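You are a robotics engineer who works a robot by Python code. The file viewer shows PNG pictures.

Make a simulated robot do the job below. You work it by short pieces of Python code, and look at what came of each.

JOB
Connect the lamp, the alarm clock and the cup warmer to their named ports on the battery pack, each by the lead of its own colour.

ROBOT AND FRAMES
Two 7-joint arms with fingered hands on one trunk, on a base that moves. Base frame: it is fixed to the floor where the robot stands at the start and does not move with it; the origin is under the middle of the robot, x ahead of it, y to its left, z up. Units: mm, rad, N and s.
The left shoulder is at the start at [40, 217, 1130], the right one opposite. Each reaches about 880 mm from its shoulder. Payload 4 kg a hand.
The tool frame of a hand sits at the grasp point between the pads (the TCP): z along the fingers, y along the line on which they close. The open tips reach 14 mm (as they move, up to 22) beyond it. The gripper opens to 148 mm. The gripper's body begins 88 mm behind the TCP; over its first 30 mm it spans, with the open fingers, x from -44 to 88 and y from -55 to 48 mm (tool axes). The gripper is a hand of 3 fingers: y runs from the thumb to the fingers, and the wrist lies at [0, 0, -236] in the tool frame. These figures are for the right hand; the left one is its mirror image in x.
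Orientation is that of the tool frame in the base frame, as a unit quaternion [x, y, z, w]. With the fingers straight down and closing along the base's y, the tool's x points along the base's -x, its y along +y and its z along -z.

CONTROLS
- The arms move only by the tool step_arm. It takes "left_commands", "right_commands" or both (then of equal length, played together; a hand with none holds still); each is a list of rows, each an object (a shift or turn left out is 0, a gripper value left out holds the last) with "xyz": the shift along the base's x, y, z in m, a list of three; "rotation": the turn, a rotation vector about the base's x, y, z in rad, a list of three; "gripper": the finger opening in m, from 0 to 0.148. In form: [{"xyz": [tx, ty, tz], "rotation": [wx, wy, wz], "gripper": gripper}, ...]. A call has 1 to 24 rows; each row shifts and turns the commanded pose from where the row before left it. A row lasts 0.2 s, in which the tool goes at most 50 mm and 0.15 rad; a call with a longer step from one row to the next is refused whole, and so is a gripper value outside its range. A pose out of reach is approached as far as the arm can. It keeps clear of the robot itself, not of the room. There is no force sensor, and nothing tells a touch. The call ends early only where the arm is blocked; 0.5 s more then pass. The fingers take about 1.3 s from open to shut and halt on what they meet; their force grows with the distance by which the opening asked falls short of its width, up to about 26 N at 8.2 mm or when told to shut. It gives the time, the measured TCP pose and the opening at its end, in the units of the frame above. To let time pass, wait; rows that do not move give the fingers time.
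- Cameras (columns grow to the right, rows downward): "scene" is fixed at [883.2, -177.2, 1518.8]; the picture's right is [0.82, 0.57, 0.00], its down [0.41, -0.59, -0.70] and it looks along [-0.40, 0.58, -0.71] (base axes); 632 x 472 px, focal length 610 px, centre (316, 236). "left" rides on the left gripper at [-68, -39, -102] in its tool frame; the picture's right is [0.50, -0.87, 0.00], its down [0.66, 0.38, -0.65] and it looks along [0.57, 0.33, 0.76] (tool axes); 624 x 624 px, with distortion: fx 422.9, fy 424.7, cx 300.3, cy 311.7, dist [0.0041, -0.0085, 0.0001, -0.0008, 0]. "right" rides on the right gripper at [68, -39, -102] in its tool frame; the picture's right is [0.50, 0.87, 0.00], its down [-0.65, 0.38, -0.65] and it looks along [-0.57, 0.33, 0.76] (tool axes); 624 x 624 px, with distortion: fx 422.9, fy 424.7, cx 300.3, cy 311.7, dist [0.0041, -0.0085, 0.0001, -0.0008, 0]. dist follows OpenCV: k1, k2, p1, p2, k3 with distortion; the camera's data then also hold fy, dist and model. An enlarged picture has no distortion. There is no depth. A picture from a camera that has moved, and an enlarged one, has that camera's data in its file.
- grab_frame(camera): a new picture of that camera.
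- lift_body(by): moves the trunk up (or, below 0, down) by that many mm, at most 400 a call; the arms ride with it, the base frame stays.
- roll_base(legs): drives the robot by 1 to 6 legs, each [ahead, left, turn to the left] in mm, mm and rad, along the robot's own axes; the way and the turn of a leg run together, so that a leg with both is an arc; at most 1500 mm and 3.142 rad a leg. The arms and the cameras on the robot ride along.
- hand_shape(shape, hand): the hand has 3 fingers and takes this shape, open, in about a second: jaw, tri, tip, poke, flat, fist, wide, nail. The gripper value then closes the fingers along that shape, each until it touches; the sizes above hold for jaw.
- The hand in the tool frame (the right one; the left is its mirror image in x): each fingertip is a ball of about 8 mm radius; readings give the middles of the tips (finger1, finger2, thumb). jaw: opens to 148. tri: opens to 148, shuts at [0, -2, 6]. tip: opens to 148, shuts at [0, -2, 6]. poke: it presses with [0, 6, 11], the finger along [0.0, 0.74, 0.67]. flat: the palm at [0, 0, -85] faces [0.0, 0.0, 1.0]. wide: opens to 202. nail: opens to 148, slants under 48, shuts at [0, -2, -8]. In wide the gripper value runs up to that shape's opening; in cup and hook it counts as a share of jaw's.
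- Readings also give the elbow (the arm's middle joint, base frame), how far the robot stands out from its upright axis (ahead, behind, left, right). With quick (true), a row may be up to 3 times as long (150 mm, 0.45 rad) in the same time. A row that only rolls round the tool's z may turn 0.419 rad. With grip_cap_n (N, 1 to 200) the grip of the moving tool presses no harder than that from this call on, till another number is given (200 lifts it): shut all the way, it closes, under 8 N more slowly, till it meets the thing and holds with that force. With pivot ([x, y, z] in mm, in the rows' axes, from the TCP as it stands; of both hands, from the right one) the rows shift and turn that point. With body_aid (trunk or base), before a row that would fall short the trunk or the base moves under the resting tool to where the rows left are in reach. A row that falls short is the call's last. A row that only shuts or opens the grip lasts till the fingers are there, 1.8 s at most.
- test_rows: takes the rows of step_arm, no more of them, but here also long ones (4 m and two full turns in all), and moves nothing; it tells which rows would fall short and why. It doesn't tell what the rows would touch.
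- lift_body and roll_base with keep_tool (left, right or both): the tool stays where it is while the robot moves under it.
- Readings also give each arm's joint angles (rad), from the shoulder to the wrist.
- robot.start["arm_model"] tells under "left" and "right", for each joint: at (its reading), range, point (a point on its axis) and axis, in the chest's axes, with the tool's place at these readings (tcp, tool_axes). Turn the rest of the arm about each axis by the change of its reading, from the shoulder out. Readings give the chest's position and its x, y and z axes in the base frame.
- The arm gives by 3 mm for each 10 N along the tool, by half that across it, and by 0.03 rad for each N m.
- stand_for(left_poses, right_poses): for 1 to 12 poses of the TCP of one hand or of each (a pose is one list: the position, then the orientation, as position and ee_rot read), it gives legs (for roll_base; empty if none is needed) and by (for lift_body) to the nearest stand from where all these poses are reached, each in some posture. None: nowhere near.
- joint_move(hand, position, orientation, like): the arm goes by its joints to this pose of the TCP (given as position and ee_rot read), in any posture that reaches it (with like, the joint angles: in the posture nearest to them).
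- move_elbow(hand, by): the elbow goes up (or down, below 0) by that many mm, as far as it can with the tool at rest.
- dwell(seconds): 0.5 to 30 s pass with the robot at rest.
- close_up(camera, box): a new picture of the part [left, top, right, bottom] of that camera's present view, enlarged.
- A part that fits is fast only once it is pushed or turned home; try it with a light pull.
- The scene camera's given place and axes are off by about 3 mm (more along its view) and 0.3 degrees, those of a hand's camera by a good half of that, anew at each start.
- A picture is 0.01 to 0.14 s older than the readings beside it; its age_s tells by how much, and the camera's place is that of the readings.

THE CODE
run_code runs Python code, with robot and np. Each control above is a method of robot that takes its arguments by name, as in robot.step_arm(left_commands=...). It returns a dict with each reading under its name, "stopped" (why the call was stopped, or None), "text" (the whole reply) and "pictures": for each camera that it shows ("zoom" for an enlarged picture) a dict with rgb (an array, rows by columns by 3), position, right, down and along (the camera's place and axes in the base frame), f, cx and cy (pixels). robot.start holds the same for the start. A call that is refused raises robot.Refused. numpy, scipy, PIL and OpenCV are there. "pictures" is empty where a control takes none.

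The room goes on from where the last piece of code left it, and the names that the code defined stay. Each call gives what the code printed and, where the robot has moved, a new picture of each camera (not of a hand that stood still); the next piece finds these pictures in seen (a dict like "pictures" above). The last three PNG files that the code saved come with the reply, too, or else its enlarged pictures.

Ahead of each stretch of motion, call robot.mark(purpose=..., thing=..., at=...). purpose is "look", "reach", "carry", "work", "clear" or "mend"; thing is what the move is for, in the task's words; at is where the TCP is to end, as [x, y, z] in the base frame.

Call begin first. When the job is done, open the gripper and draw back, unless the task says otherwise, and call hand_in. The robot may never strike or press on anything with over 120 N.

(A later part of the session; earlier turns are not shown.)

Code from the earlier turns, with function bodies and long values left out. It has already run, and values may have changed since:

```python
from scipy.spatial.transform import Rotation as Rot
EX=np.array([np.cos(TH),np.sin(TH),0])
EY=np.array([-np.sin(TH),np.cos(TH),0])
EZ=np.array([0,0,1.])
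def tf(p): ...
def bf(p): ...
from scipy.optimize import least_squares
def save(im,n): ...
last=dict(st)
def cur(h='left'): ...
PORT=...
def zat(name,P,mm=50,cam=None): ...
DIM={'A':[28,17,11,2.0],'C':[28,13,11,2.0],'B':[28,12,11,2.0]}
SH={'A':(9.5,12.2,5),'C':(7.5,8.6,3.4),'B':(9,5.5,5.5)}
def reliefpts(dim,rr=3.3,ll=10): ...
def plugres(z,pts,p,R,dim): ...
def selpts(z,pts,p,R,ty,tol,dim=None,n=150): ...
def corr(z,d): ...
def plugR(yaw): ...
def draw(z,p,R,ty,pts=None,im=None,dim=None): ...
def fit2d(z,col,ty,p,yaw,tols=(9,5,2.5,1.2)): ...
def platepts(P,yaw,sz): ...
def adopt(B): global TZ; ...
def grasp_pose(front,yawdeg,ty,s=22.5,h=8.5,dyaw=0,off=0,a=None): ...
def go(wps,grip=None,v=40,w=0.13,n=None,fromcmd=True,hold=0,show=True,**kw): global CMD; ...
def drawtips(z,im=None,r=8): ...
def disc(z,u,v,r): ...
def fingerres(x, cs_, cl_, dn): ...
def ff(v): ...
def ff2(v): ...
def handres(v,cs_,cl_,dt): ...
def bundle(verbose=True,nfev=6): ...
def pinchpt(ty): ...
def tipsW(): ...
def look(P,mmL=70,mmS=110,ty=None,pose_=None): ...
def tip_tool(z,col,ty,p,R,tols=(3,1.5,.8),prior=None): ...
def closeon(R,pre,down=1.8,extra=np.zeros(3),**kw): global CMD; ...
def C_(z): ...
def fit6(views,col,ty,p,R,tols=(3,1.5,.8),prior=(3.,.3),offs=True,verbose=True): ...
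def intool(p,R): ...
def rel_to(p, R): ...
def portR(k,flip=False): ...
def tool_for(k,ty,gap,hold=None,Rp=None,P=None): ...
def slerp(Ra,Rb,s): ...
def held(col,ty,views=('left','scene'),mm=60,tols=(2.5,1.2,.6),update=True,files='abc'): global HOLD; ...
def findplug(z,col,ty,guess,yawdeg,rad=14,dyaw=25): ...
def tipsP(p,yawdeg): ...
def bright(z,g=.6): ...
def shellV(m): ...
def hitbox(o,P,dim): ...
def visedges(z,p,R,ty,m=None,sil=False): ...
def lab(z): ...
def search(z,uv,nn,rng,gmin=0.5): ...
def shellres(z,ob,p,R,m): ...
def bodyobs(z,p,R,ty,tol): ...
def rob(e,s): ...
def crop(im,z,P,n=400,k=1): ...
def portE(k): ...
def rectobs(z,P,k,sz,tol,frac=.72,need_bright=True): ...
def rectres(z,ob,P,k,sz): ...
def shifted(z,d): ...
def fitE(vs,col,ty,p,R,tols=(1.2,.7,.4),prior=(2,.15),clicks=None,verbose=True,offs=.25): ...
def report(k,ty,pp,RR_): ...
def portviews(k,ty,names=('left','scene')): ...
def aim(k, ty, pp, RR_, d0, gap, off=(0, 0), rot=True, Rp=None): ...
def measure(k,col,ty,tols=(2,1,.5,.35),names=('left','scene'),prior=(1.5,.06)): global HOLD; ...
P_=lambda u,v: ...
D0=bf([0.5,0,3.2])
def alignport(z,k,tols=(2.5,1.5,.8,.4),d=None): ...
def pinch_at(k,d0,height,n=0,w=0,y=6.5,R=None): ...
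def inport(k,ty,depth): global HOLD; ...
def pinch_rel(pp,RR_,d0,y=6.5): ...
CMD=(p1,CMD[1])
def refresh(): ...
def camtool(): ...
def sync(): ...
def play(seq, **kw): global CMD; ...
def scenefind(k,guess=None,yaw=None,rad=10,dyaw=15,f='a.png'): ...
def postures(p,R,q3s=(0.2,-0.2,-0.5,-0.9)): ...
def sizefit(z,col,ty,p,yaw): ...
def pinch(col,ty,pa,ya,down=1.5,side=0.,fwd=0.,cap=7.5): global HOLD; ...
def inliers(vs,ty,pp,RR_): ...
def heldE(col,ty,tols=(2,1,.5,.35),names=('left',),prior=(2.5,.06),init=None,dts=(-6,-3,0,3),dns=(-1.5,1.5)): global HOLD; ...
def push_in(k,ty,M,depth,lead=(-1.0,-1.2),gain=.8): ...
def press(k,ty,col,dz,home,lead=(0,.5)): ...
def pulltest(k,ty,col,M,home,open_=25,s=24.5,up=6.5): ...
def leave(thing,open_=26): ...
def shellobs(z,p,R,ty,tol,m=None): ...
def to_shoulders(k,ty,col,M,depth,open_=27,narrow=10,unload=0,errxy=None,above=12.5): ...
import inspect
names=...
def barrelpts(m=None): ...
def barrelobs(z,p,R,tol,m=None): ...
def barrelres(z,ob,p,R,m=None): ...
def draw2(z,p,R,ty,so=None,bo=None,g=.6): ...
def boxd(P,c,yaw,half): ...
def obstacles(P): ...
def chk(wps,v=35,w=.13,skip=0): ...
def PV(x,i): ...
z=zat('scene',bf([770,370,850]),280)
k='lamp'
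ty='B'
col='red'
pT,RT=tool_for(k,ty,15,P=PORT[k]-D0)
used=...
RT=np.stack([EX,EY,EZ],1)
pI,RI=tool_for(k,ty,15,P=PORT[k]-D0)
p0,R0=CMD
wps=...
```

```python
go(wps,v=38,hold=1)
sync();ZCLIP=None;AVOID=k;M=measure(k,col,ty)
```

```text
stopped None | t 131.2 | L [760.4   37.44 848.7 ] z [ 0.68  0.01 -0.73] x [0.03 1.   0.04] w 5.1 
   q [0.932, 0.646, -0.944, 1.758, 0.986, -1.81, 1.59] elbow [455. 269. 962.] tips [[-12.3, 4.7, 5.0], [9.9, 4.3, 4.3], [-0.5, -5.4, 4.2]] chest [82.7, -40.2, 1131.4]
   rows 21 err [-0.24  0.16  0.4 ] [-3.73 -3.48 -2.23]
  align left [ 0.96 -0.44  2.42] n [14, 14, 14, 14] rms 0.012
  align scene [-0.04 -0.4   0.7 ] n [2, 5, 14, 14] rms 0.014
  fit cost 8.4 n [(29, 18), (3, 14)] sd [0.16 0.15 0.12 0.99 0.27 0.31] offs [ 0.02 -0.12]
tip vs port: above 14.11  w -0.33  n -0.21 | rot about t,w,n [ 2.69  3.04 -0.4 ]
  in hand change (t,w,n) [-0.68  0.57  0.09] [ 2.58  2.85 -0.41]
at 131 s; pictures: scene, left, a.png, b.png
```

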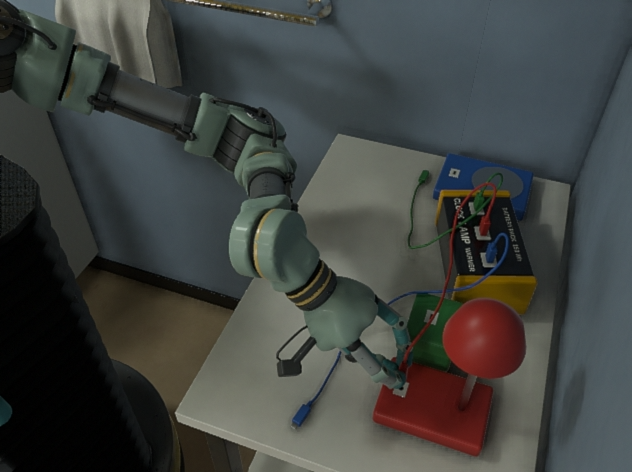

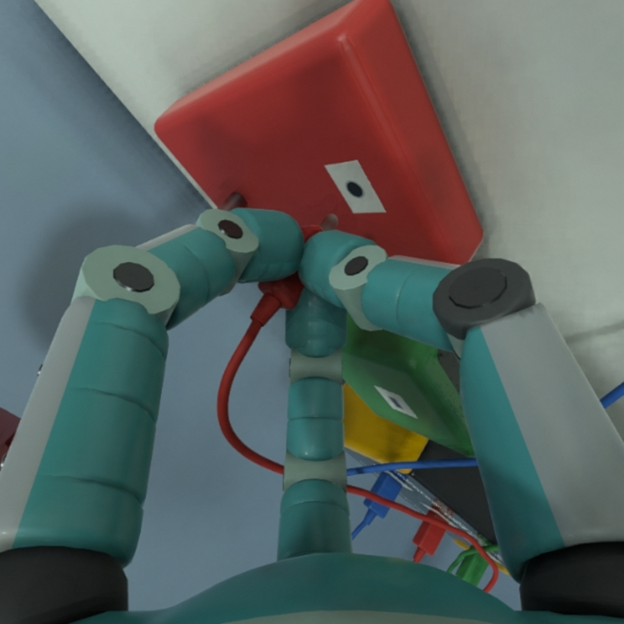

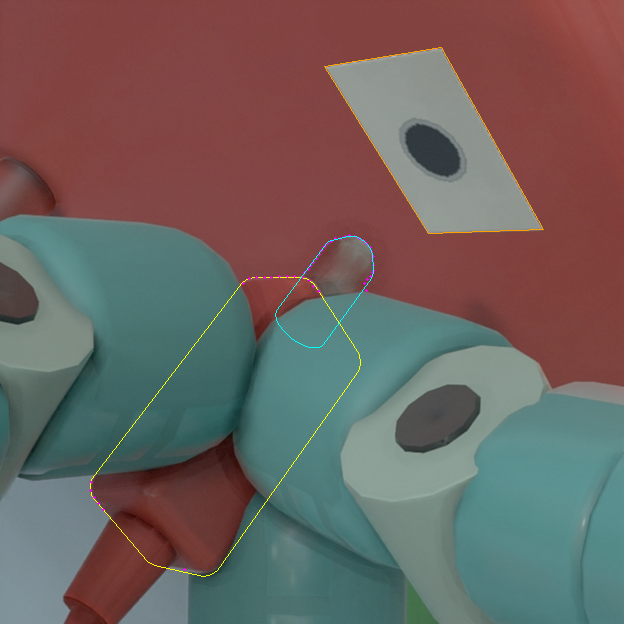

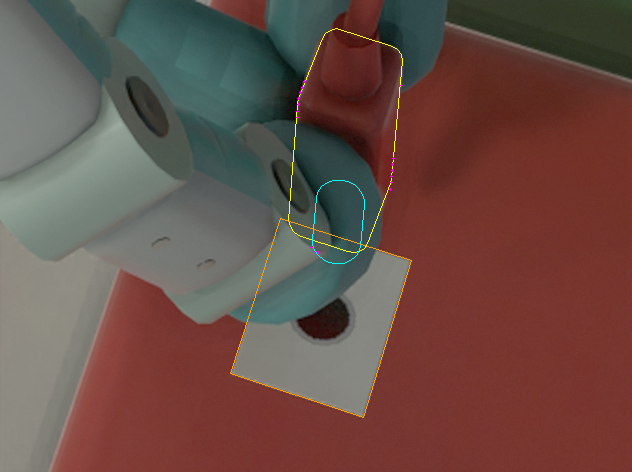

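```python
z=zat('scene',bf([800,330,880]),190);save(bright(z,.7),'a.png')
z=zat('right',bf([790,170,870]),330);save(bright(z,.7),'b.png')
z=zat('left',bf([810,320,890]),200);save(bright(z,.7),'c.png')
```

```text
at 131 s; pictures: a.png, b.png, c.png
```

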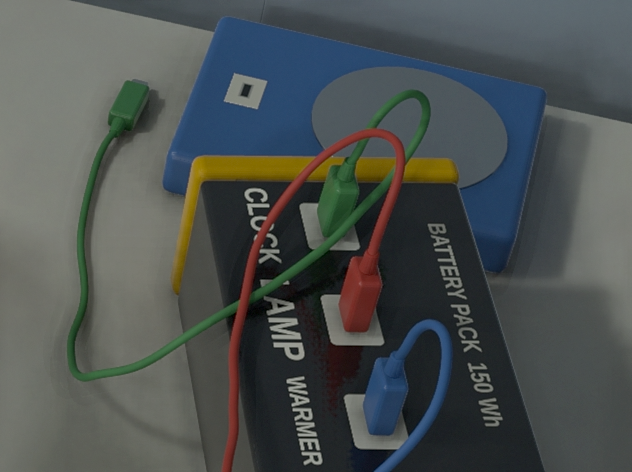

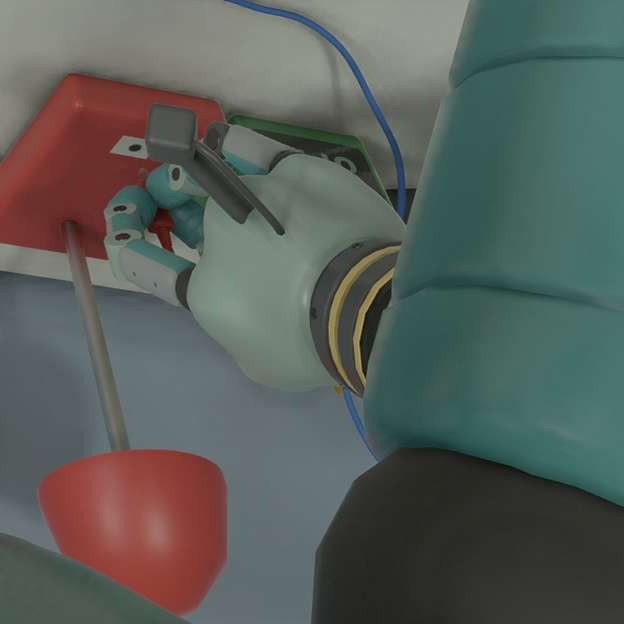

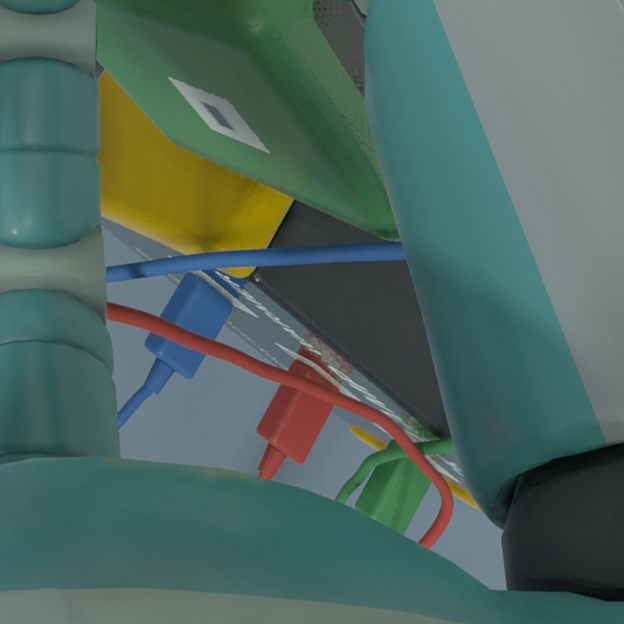

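```python
robot.mark(purpose='work',thing='red barrel plug into the lamp port',at=[float(v) for v in pI-EZ*23])
go([aim(k,ty,*M[:3],1.5)],n=3,hold=1)
sync();M=measure(k,col,ty)
```

```text
stopped None | t 132.4 | L [759.73  36.06 835.8 ] z [ 0.65  0.04 -0.76] x [-0.01  1.    0.04] w 5.1 
   q [0.934, 0.614, -0.941, 1.705, 1.019, -1.845, 1.625] elbow [463. 259. 957.] tips [[-12.3, 4.7, 5.0], [9.9, 4.3, 4.3], [-0.5, -5.4, 4.2]] chest [82.7, -40.2, 1131.4]
   rows 4 err [-2.2  -0.53 -0.5 ] [-1.42 -9.97 -4.82]
  align left [ 1.45 -1.13  3.  ] n [0, 14, 14, 10] rms 0.012
  align scene [-0.05 -0.37  0.5 ] n [4, 0, 7, 14] rms 0.005
  fit cost 9.9 n [(23, 20), (4, 13)] sd [0.15 0.17 0.13 0.9  0.27 0.31] offs [ 0.07 -0.44]
tip vs port: above 0.41  w 0.53  n 0.83 | rot about t,w,n [-1.14  0.27 -0.4 ]
  in hand change (t,w,n) [ 0.13 -0.14 -0.2 ] [-1.06 -0.01 -0.35]
at 132 s; pictures: scene, left, a.png, b.png
```

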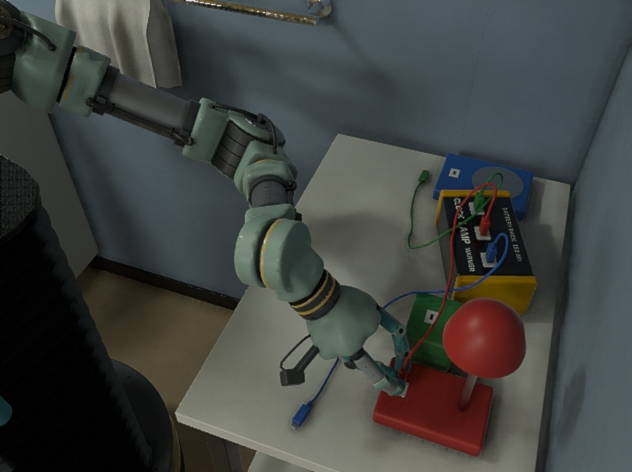

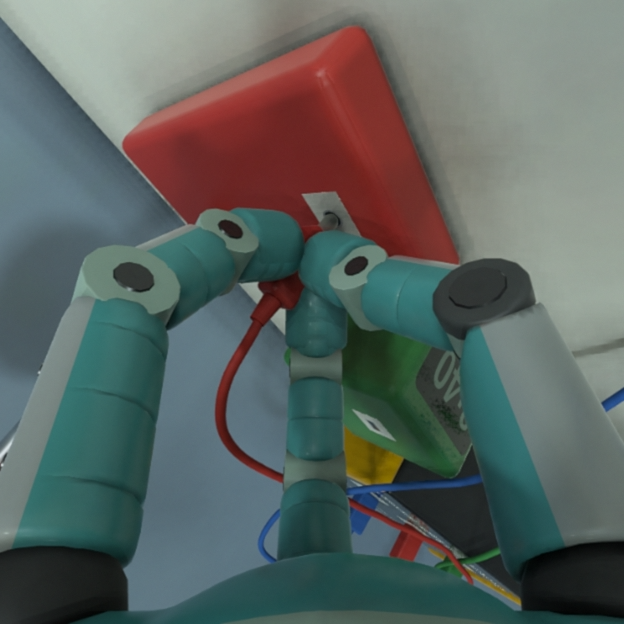

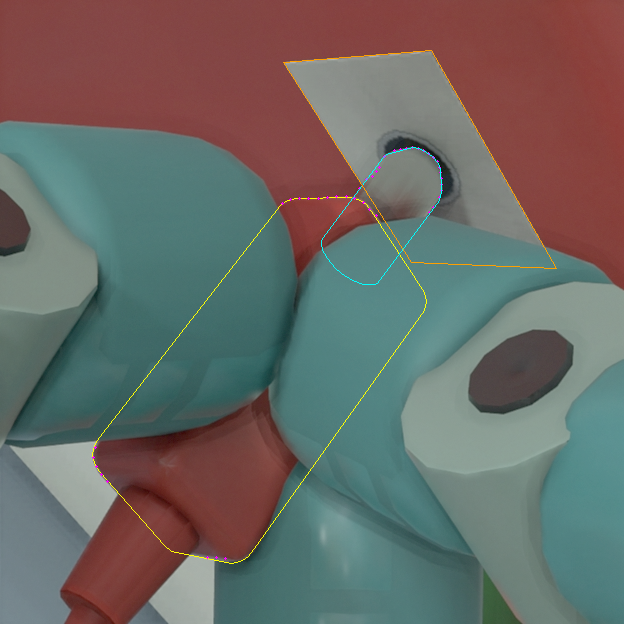

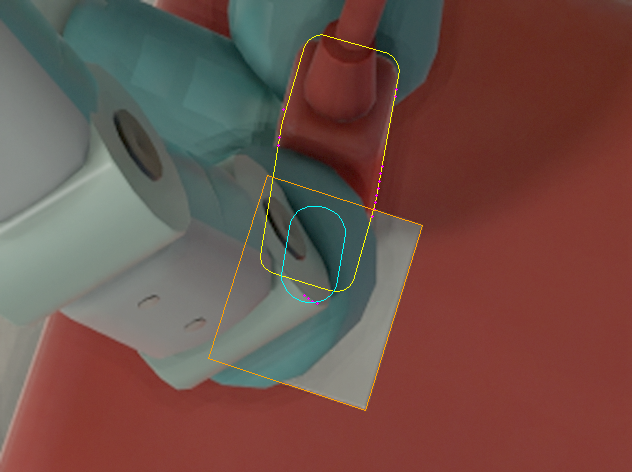

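```python
push_in(k,ty,M,12,lead=(-.4,-1.0))
ZCLIP=PORT[k][2]+.6;sync();M=measure(k,col,ty,tols=(3,2,1,.5,.35),prior=(2,.06))
pl,Rl=cur();print((np.array(last['left_fingertips'])@Rl.T+pl+M[2]-M[0])@M[1])
```

```text
tip vs port: above 0.41  w 0.53  n 0.83 | rot about t,w,n [-1.14  0.27 -0.4 ]
stopped None | t 133.9 | L [761.65  35.88 829.  ] z [ 0.65  0.04 -0.76] x [-0.01  1.    0.04] w 5.6 
   q [0.922, 0.613, -0.944, 1.689, 0.988, -1.808, 1.607] elbow [457. 260. 958.] tips [[-12.3, 5.4, 5.3], [10.5, 5.2, 5.6], [0.5, -4.0, 3.9]] chest [81.6, -39.5, 1130.1]
   err [-1.96 -1.52  5.11] [ -2.59 -15.69  -3.7 ]
  align left [1.05 0.2  3.2 ] n [0, 9, 14, 8] rms 0.019
  align scene [-0.04 -0.37  0.45] n [1, 0, 1, 7] rms 0.01
  fit cost 3.5 n [(0, 21), (0, 15)] sd [0.19 0.18 0.12 0.72 0.28 0.45] offs [0.06 0.02]
tip vs port: above -4.51  w -0.24  n -0.40 | rot about t,w,n [-1.94 -2.12 -0.93]
  in hand change (t,w,n) [-1.22 -0.41  0.24] [-0.78 -2.92 -0.68]
[[-18.73  10.85   4.39]
 [-18.89 -11.95   4.25]
 [-13.65  -2.09  12.18]]
at 134 s; pictures: scene, left, a.png, b.png
```

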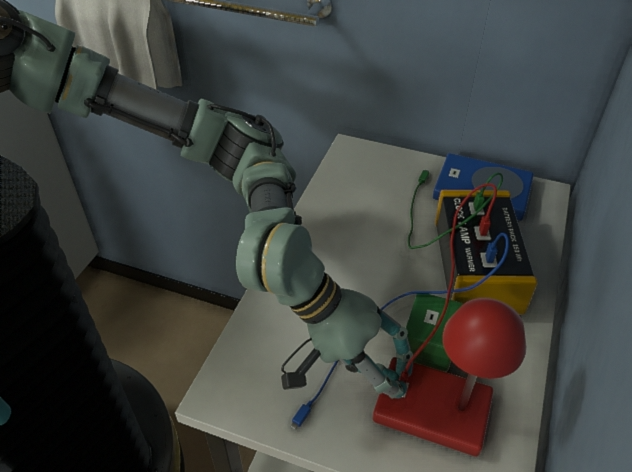

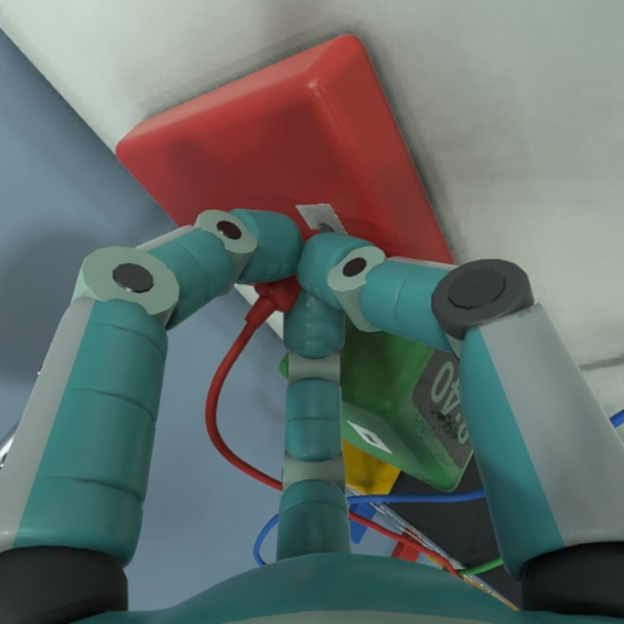

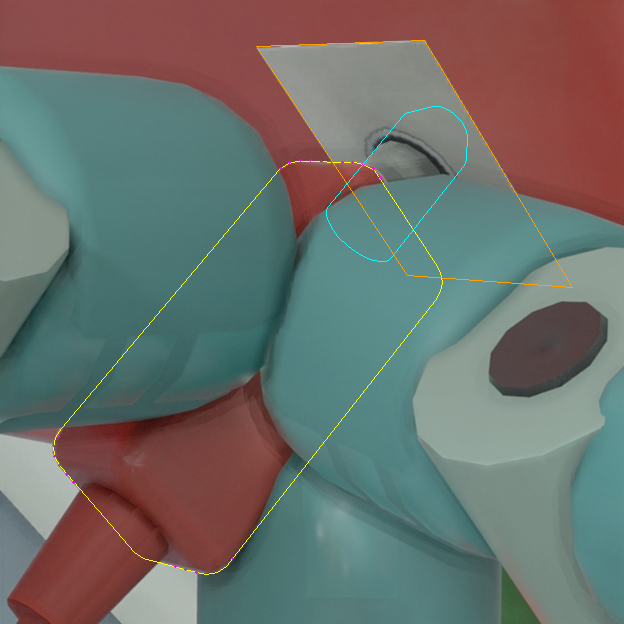

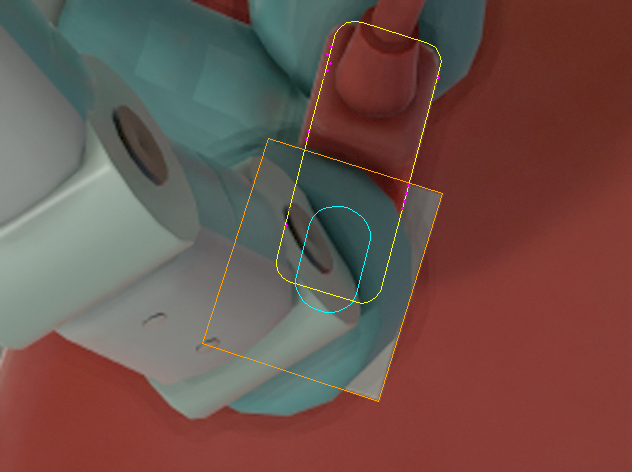

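```python
M=to_shoulders(k,ty,col,M,4.5,open_=23,narrow=8,unload=6.5,errxy=bf([-1.5,-.6,0]),above=11.5)
```

```text
stopped None | t 137.5 | L [764.76  36.73 848.1 ] z [ 0.65  0.04 -0.76] x [-0.01  1.    0.04] w 9.7 
   q [0.953, 0.609, -0.927, 1.703, 1.047, -1.873, 1.621] elbow [462. 256. 967.] tips [[-7.2, 3.9, 3.8], [7.3, 2.7, 4.2], [-0.8, -8.3, 3.9]] chest [83.5, -39.7, 1131.0]
   err [-0.7   0.46  0.46] [  1.22 -10.3   -3.88]
  align left [ 1.31 -0.37  2.84] n [11, 14, 14, 6] rms 0.01
  align scene [-0.08 -0.4   0.54] n [1, 4, 14, 14] rms 0.017
  fit cost 7.3 n [(1, 49), (0, 26)] sd [0.18 0.22 0.23 0.87 1.41 0.88] offs [0.08 0.02]
tip vs port: above -4.65  w -0.56  n -0.64 | rot about t,w,n [-0.14 -1.95 -2.49]
  in hand change (t,w,n) [-0.2  -0.52 -0.13] [-0.14 -1.95 -2.49]
[[-38.2    5.31   5.16]
 [-37.06  -9.16   6.16]
 [-29.93  -0.83  14.31]]
at 138 s; pictures: scene, left, a.png, b.png
```

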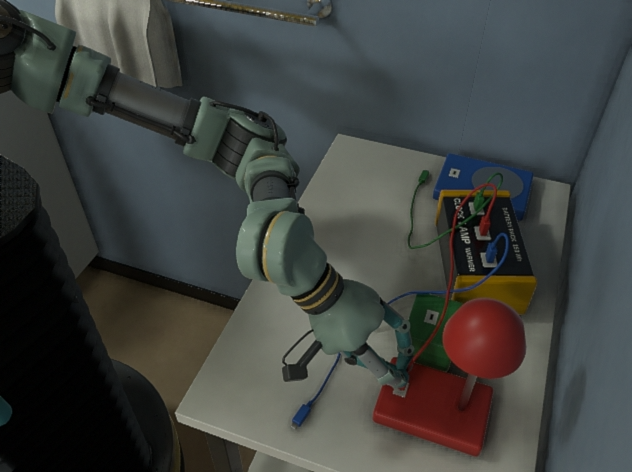

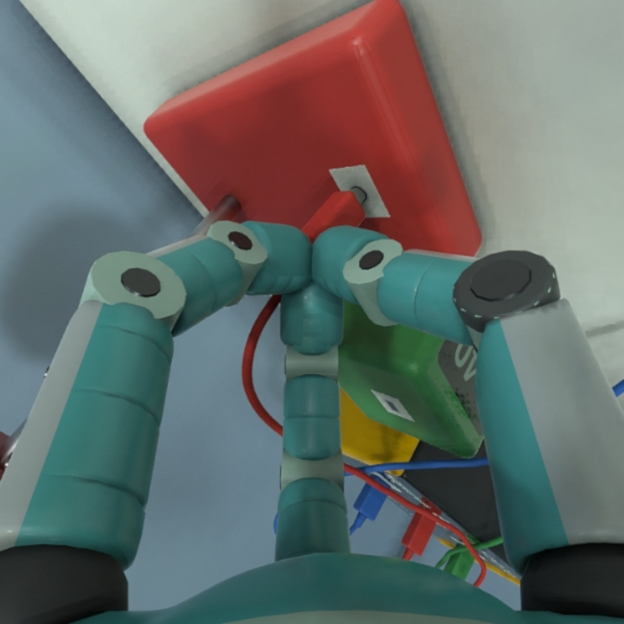

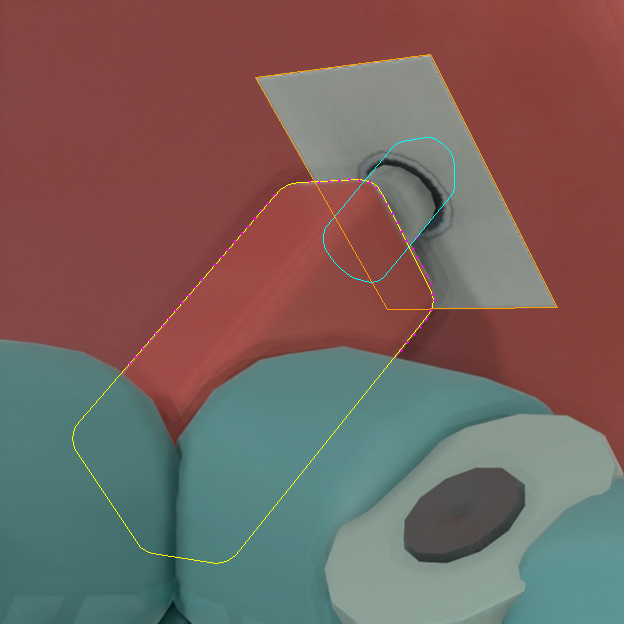

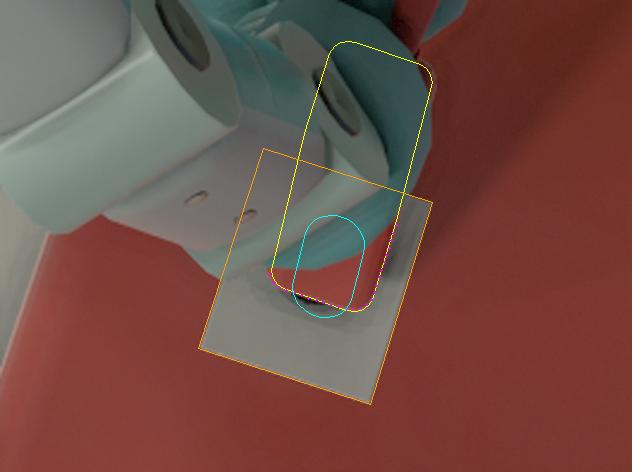

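```python
print(tf(cur()[0]),tf(CMD[0]),tipsW(),tf(M[0]),tf(M[1].T),tf(M[2]))
P=PORT[k]+EZ*35
a,b=look(P,70,70);save(bright(a,.7),'a.png');save(bright(b,.7),'b.png')
z=zat('right',P,80);save(bright(z,.7),'c.png')
```

```text
[763.33  36.72 846.74] [765.46  36.27 847.64] [[768.87  29.63 846.05]
 [767.99  44.15 845.58]
 [759.52  36.22 838.38]] [774.12  36.18 810.81] [[-0.03  0.04 -1.  ]
 [-0.01 -1.   -0.04]
 [-1.    0.01  0.03]] [ 1.31 -0.37  2.84]
at 138 s; pictures: a.png, b.png, c.png
```

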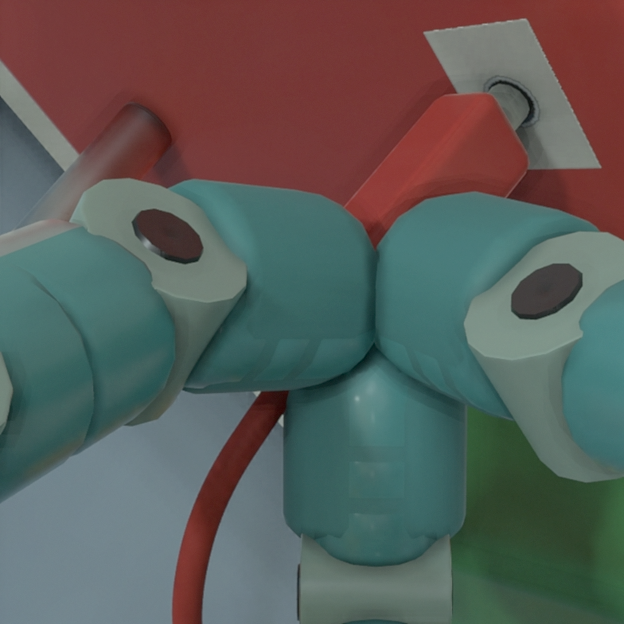

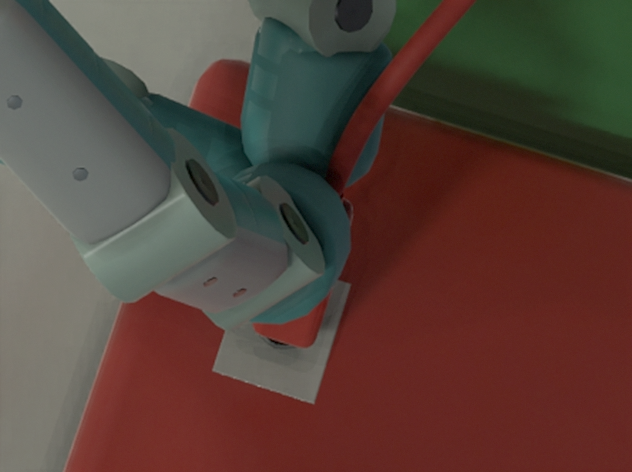

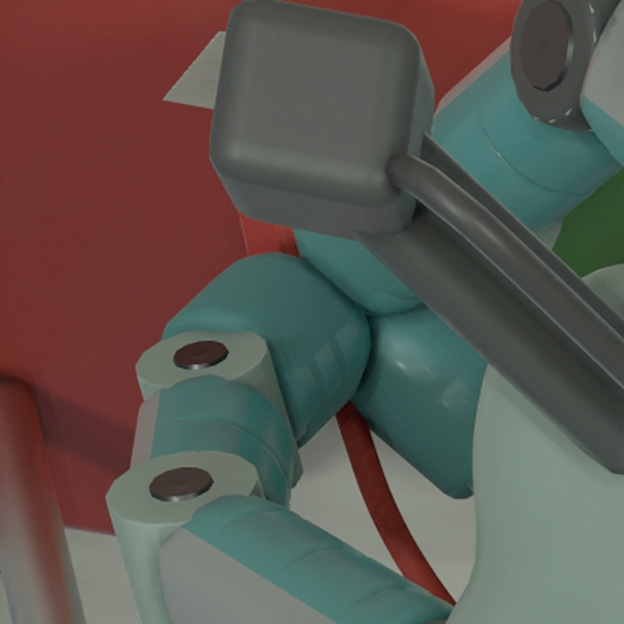

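```python
p0=CMD[0];p1=p0+bf([2.6,-1.0,0])
play([(p0,19),(p1+EX*.6,19),(p1,19),(p1,13.5),(p1,13.5)],grip_cap_n=12)
sync();inport(k,ty,4.6);M=measure(k,col,ty,tols=(2,1,.5,.35),prior=(1.5,.05))
pl,Rl=cur();print((np.array(last['left_fingertips'])@Rl.T+pl+M[2]-M[0])@M[1]);print(tipsW()+tf(M[2]))
z=zat('scene',P,70);save(bright(z,.7),'c.png')
```

```text
stopped None | t 140.1 | L [767.05  34.8  847.9 ] z [ 0.65  0.04 -0.76] x [-0.01  1.    0.04] w 13.6 
   q [0.958, 0.604, -0.927, 1.688, 1.042, -1.864, 1.611] elbow [467. 258. 965.] tips [[-13.8, 8.3, 5.8], [14.2, 8.5, 6.2], [0.0, -14.8, 6.5]] chest [83.7, -39.6, 1131.0]
   err [-1.01 -0.47  0.26] [  1.22 -10.3   -3.88]
  align left [ 0.32 -0.01  3.09] n [0, 14, 14, 6] rms 0.007
  align scene [-0.09 -0.4   0.54] n [2, 2, 14, 3] rms 0.021
  fit cost 8.0 n [(3, 58), (0, 5)] sd [0.16 0.17 0.16 1.19 0.46 0.32] offs [-0.1  -0.16]
tip vs port: above -3.51  w 0.17  n 0.38 | rot about t,w,n [-1.95 -0.52 -3.7 ]
  in hand change (t,w,n) [-1.18  0.75  0.1 ] [-1.95 -0.52 -3.7 ]
[[-38.88  11.28  -4.37]
 [-38.05 -16.7   -4.98]
 [-22.98  -2.27  12.6 ]]
[[777.84  21.6  849.97]
 [777.86  49.59 850.95]
 [760.44  35.79 835.12]]
at 140 s; pictures: scene, left, a.png, b.png, c.png
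```

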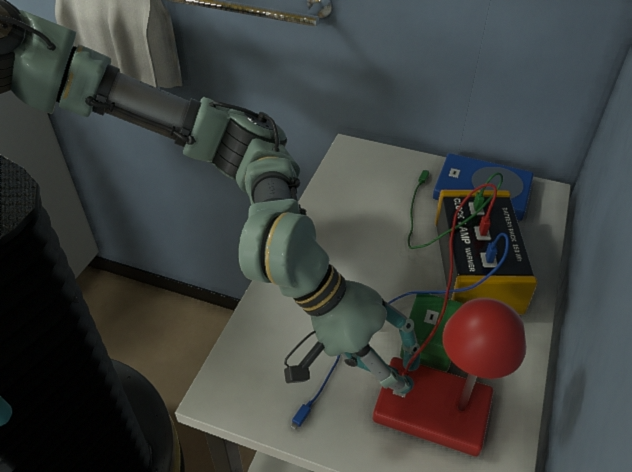

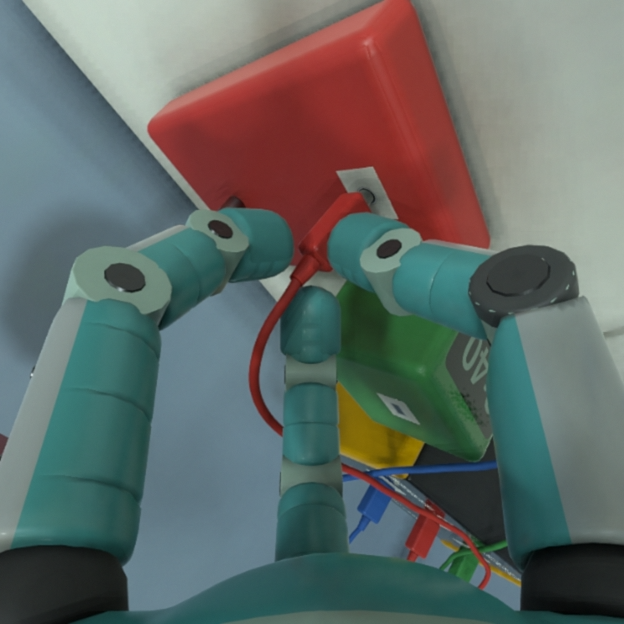

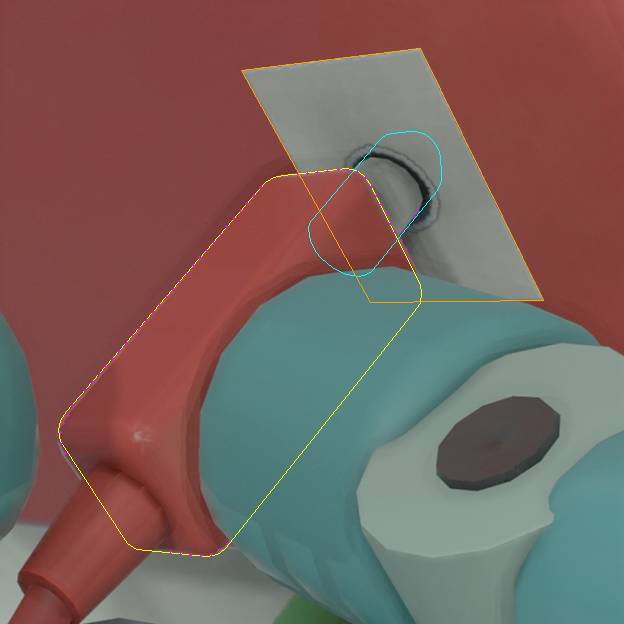

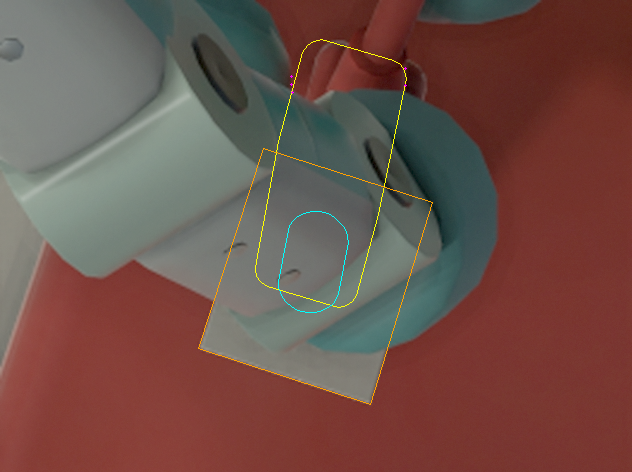

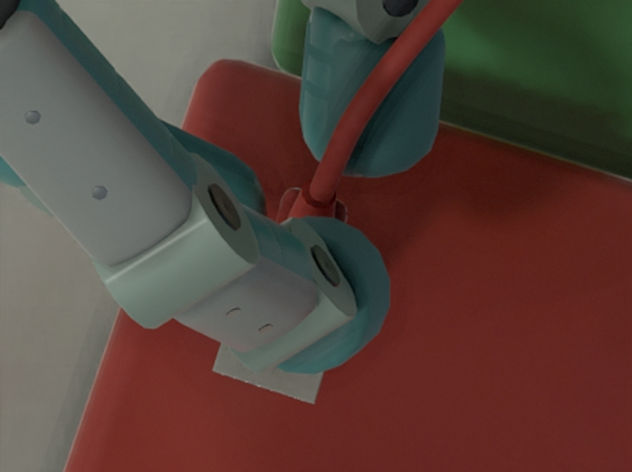

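```python
p0=CMD[0];p1=p0+bf([-1.6,0.3,-6.0])
play([(p0+(p1-p0)*[1,1,.4],None),(p1,None),(p1,None),(p1,0),(p1,0)],grip_cap_n=7.5)
sync();inport(k,ty,4.4);M=measure(k,col,ty,tols=(2,1,.5,.35),prior=(1.5,.05))
pl,Rl=cur();print((np.array(last['left_fingertips'])@Rl.T+pl+M[2]-M[0])@M[1]);print(tipsW()+tf(M[2]))
z=zat('scene',P,70);save(bright(z,.7),'c.png')
```

```text
stopped None | t 142.5 | L [766.47  35.36 843.7 ] z [ 0.65  0.04 -0.76] x [-0.01  1.    0.04] w 2.9 
   q [0.948, 0.606, -0.93, 1.691, 1.028, -1.854, 1.611] elbow [464. 257. 962.] tips [[-10.3, 4.7, 6.4], [11.0, 5.1, 6.9], [-0.2, -7.2, 3.5]] chest [83.2, -39.8, 1131.0]
   err [ 0.01 -0.21  2.06] [ -0.78 -11.91  -2.96]
  align left [1.29 0.39 2.51] n [11, 14, 14, 7] rms 0.013
  align scene [-0.07 -0.32  0.39] n [1, 1, 14, 4] rms 0.013
  fit cost 5.6 n [(2, 41), (0, 6)] sd [0.38 0.44 0.35 1.45 1.04 0.79] offs [-0.04 -0.01]
tip vs port: above -3.75  w 0.09  n 0.12 | rot about t,w,n [-1.61 -0.95 -3.  ]
  in hand change (t,w,n) [-1.33  0.96  0.74] [-1.61 -0.95 -3.  ]
[[-31.57   8.1   -0.02]
 [-31.22 -13.19  -0.65]
 [-25.79  -1.93  10.84]]
[[773.86  25.72 842.8 ]
 [774.18  47.02 843.56]
 [762.77  35.88 837.72]]
at 143 s; pictures: scene, left, a.png, b.png, c.png
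```

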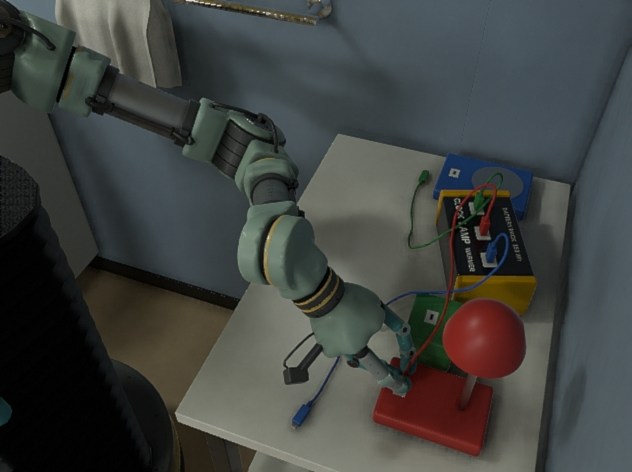

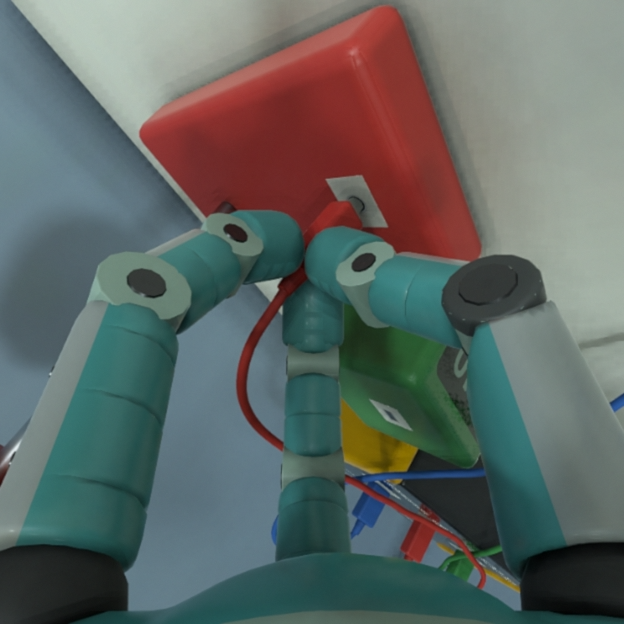

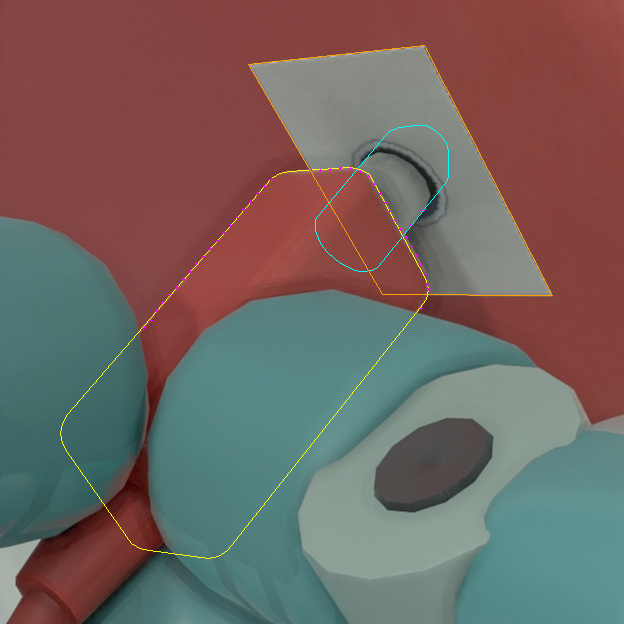

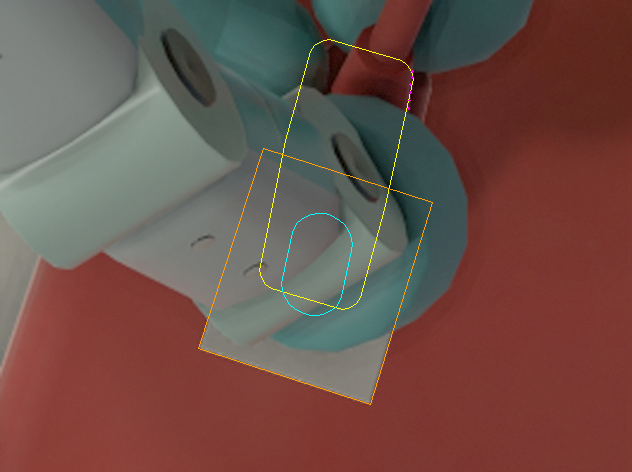

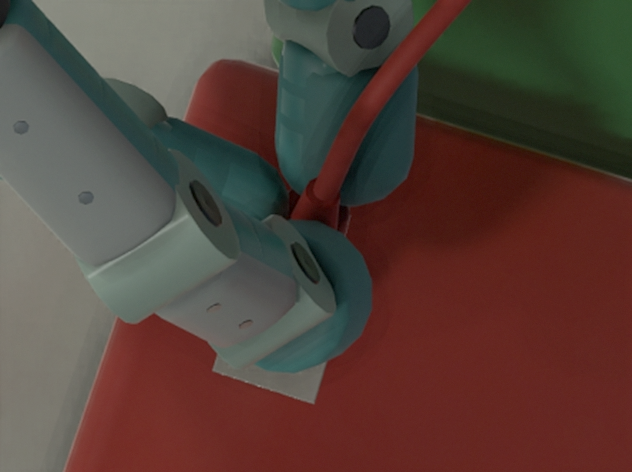

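```python
M=press(k,ty,col,10.5,8.7,lead=(0,-.3));print(tipsW()+tf(M[2]))
```

```text
stopped None | t 143.8 | L [766.22  34.8  840.3 ] z [ 0.66  0.04 -0.75] x [-0.01  1.    0.04] w 2.3 
   q [0.937, 0.602, -0.932, 1.681, 1.0, -1.829, 1.602] elbow [461. 257. 959.] tips [[-11.0, 7.0, 8.8], [10.5, 8.1, 7.9], [0.1, -3.4, 2.2]] chest [80.8, -40.8, 1130.9]
   err [-0.53 -0.76  9.16] [ -2.17 -23.41  -3.35]
  align left [1.12 0.76 4.04] n [12, 14, 14, 7] rms 0.008
  align scene [-0.1  -0.34  0.55] n [1, 1, 14, 1] rms 0.011
  fit cost 8.9 n [(3, 43), (0, 10)] sd [0.34 0.38 0.29 1.35 0.88 0.67] offs [-0.   -0.02]
tip vs port: above -4.40  w -0.33  n -0.31 | rot about t,w,n [-1.33 -4.55 -3.51]
  in hand change (t,w,n) [-3.41  0.99 -0.43] [-1.33 -4.55 -3.51]
[[-28.69   9.01  -1.16]
 [-29.64 -12.51  -1.15]
 [-25.65  -1.95  10.9 ]]
[[777.7   25.06 838.91]
 [777.6   46.49 841.2 ]
 [765.35  36.03 837.52]]
at 144 s; pictures: scene, left, a.png, b.png
```

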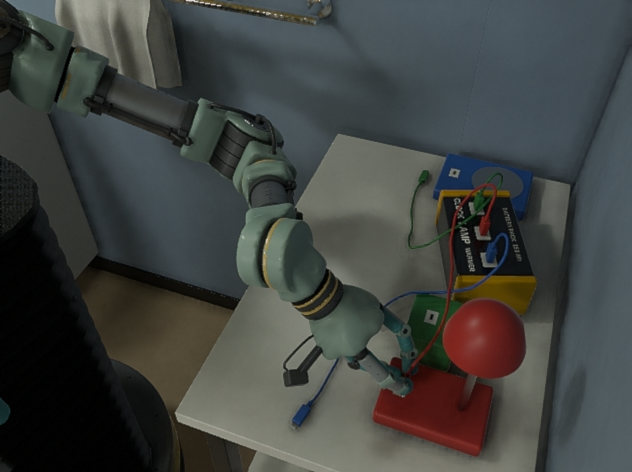

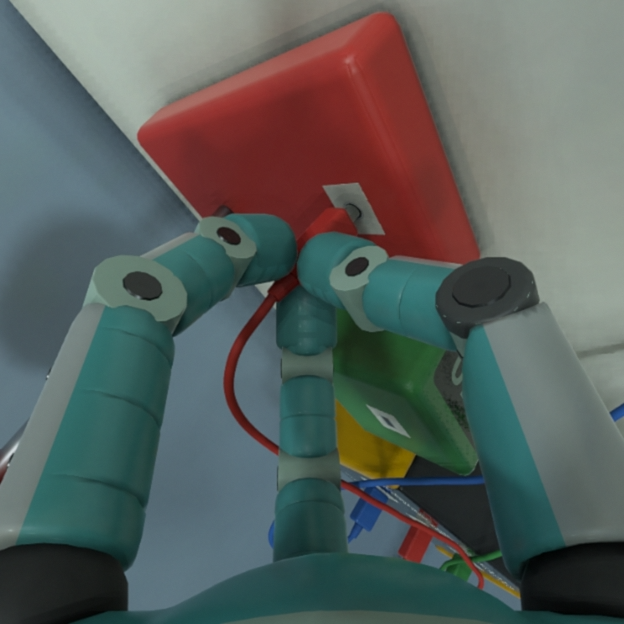

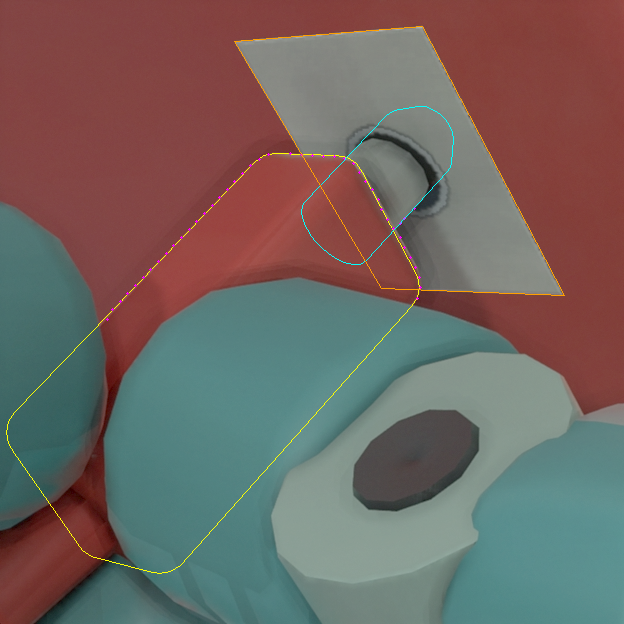

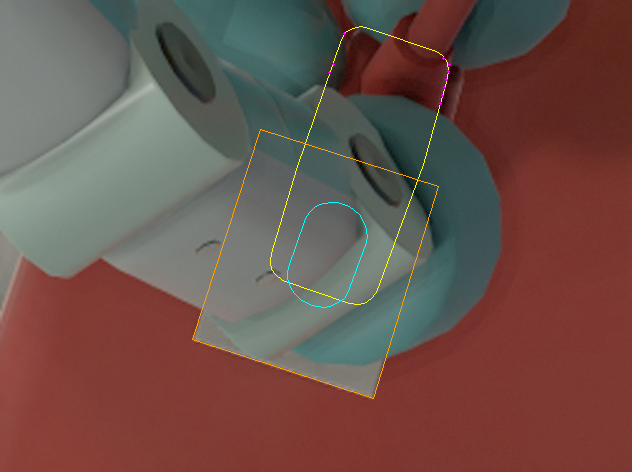

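```python
M=press(k,ty,col,1.0,6.5,lead=(0,4.0));print(tipsW()+tf(M[2]))
```

```text
stopped None | t 145.1 | L [762.52  35.65 835.6 ] z [ 0.65  0.04 -0.76] x [-0.02  1.    0.04] w 3.1 
   q [0.929, 0.607, -0.932, 1.695, 1.004, -1.838, 1.613] elbow [460. 260. 957.] tips [[-11.2, 7.4, 6.4], [10.7, 7.3, 7.1], [0.2, -5.9, 4.1]] chest [82.0, -40.7, 1130.3]
   err [-0.24  0.04  5.46] [ -0.14 -13.85  -1.09]
  align left [ 1.59 -0.35  3.68] n [0, 14, 14, 5] rms 0.012
  align scene [-0.04 -0.38  0.41] n [0, 0, 7, 3] rms 0.01
  fit cost 7.4 n [(0, 39), (0, 11)] sd [0.42 0.44 0.34 1.26 1.08 0.76] offs [ 0.05 -0.15]
tip vs port: above -8.01  w 0.48  n 1.08 | rot about t,w,n [-1.14  0.12 -1.85]
  in hand change (t,w,n) [2.   0.43 2.19] [-1.14  0.12 -1.85]
[[-30.18   9.29  -0.69]
 [-29.74 -12.61  -0.87]
 [-23.37  -2.05  11.02]]
[[772.75  25.02 837.32]
 [772.78  46.93 837.59]
 [760.98  36.5  830.86]]
at 145 s; pictures: scene, left, a.png, b.png
```

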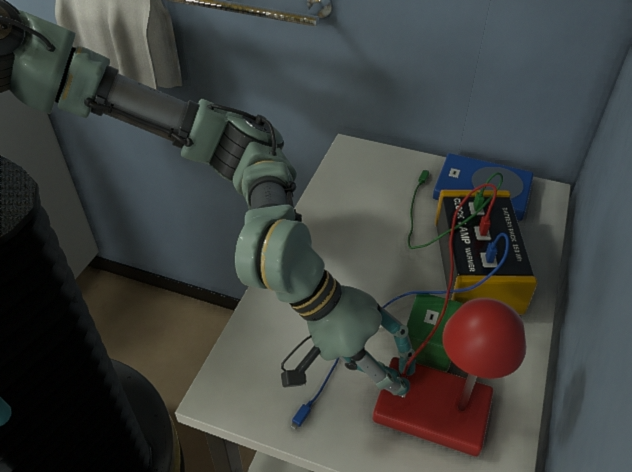

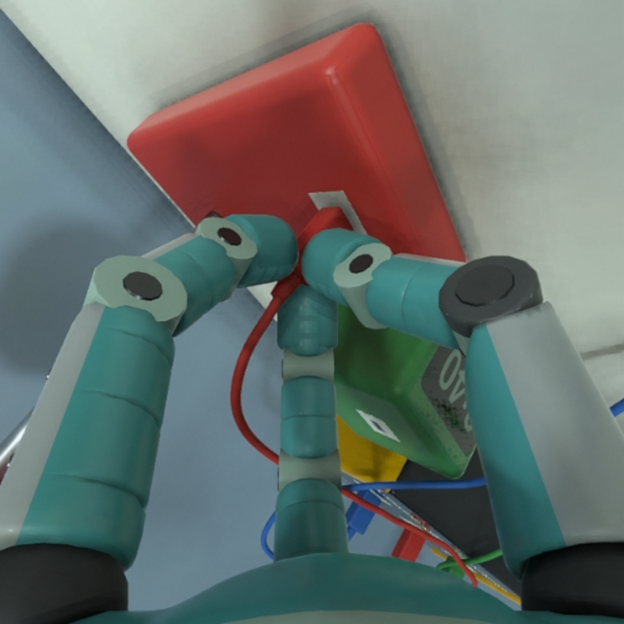

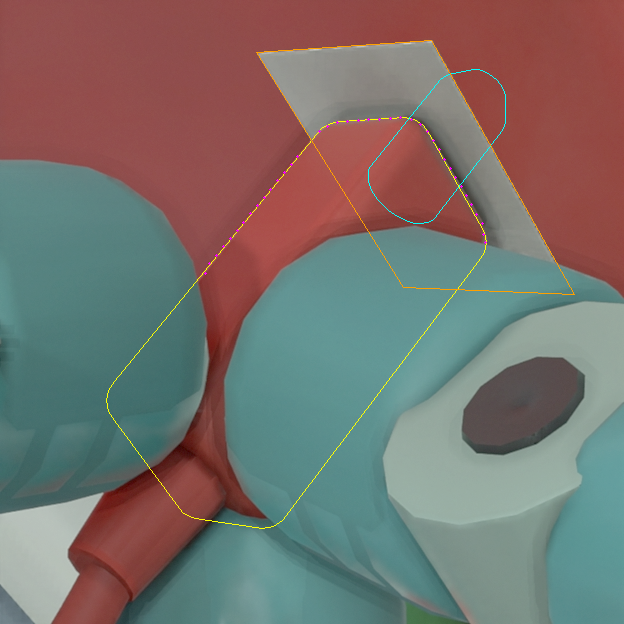

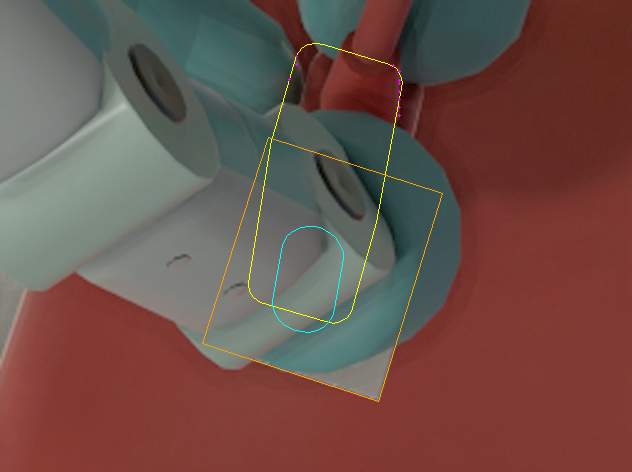

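```python
def depthfit(k,col,ty,vs,d0=8.):
    Rp=portR(k);x=np.array([d0,0,0,0,0,0.])
    def PQ(x):
        R_=Rp@Rot.from_rotvec(x[3:6]/20).as_matrix();return PORT[k]+Rp[:,1]*x[1]+Rp[:,2]*x[2]-R_[:,0]*(SH[ty][0]-x[0]),R_
    for tol in (1.5,.8,.5,.3):
        bo=[bodyobs(z,*PQ(x),ty,tol) for z in vs]
        def ff_(x):
            pp,R_=PQ(x);return np.concatenate([rob(plugres(z,b,pp,R_,DIM[ty])-.5/(z['f']/((pp-z['position'])@z['along'])),.1)*.6 for z,b in zip(vs,bo) if len(b)]+[x[1:3]/.15,x[3:]/20/[.06,.025,.025]])
        s=least_squares(ff_,x);x=s.x
    print('  depth %.2f gap %.2f'%(x[0],SH[ty][0]-x[0]),'w,n',x[1:3],'rot',np.degrees(x[3:]/20),'cost',round(s.cost,1),[len(b) for b in bo]);return x
depthfit(k,col,ty,M[3])
z=zat('left',PORT[k]-M[2]-EX*3,18);save(bright(z,.7),'a.png')
```

```text
depth 8.95 gap 0.25 w,n [0.01 0.02] rot [-2.08 -0.54 -1.88] cost 4.6 [39, 7]
at 145 s; pictures: a.png
```

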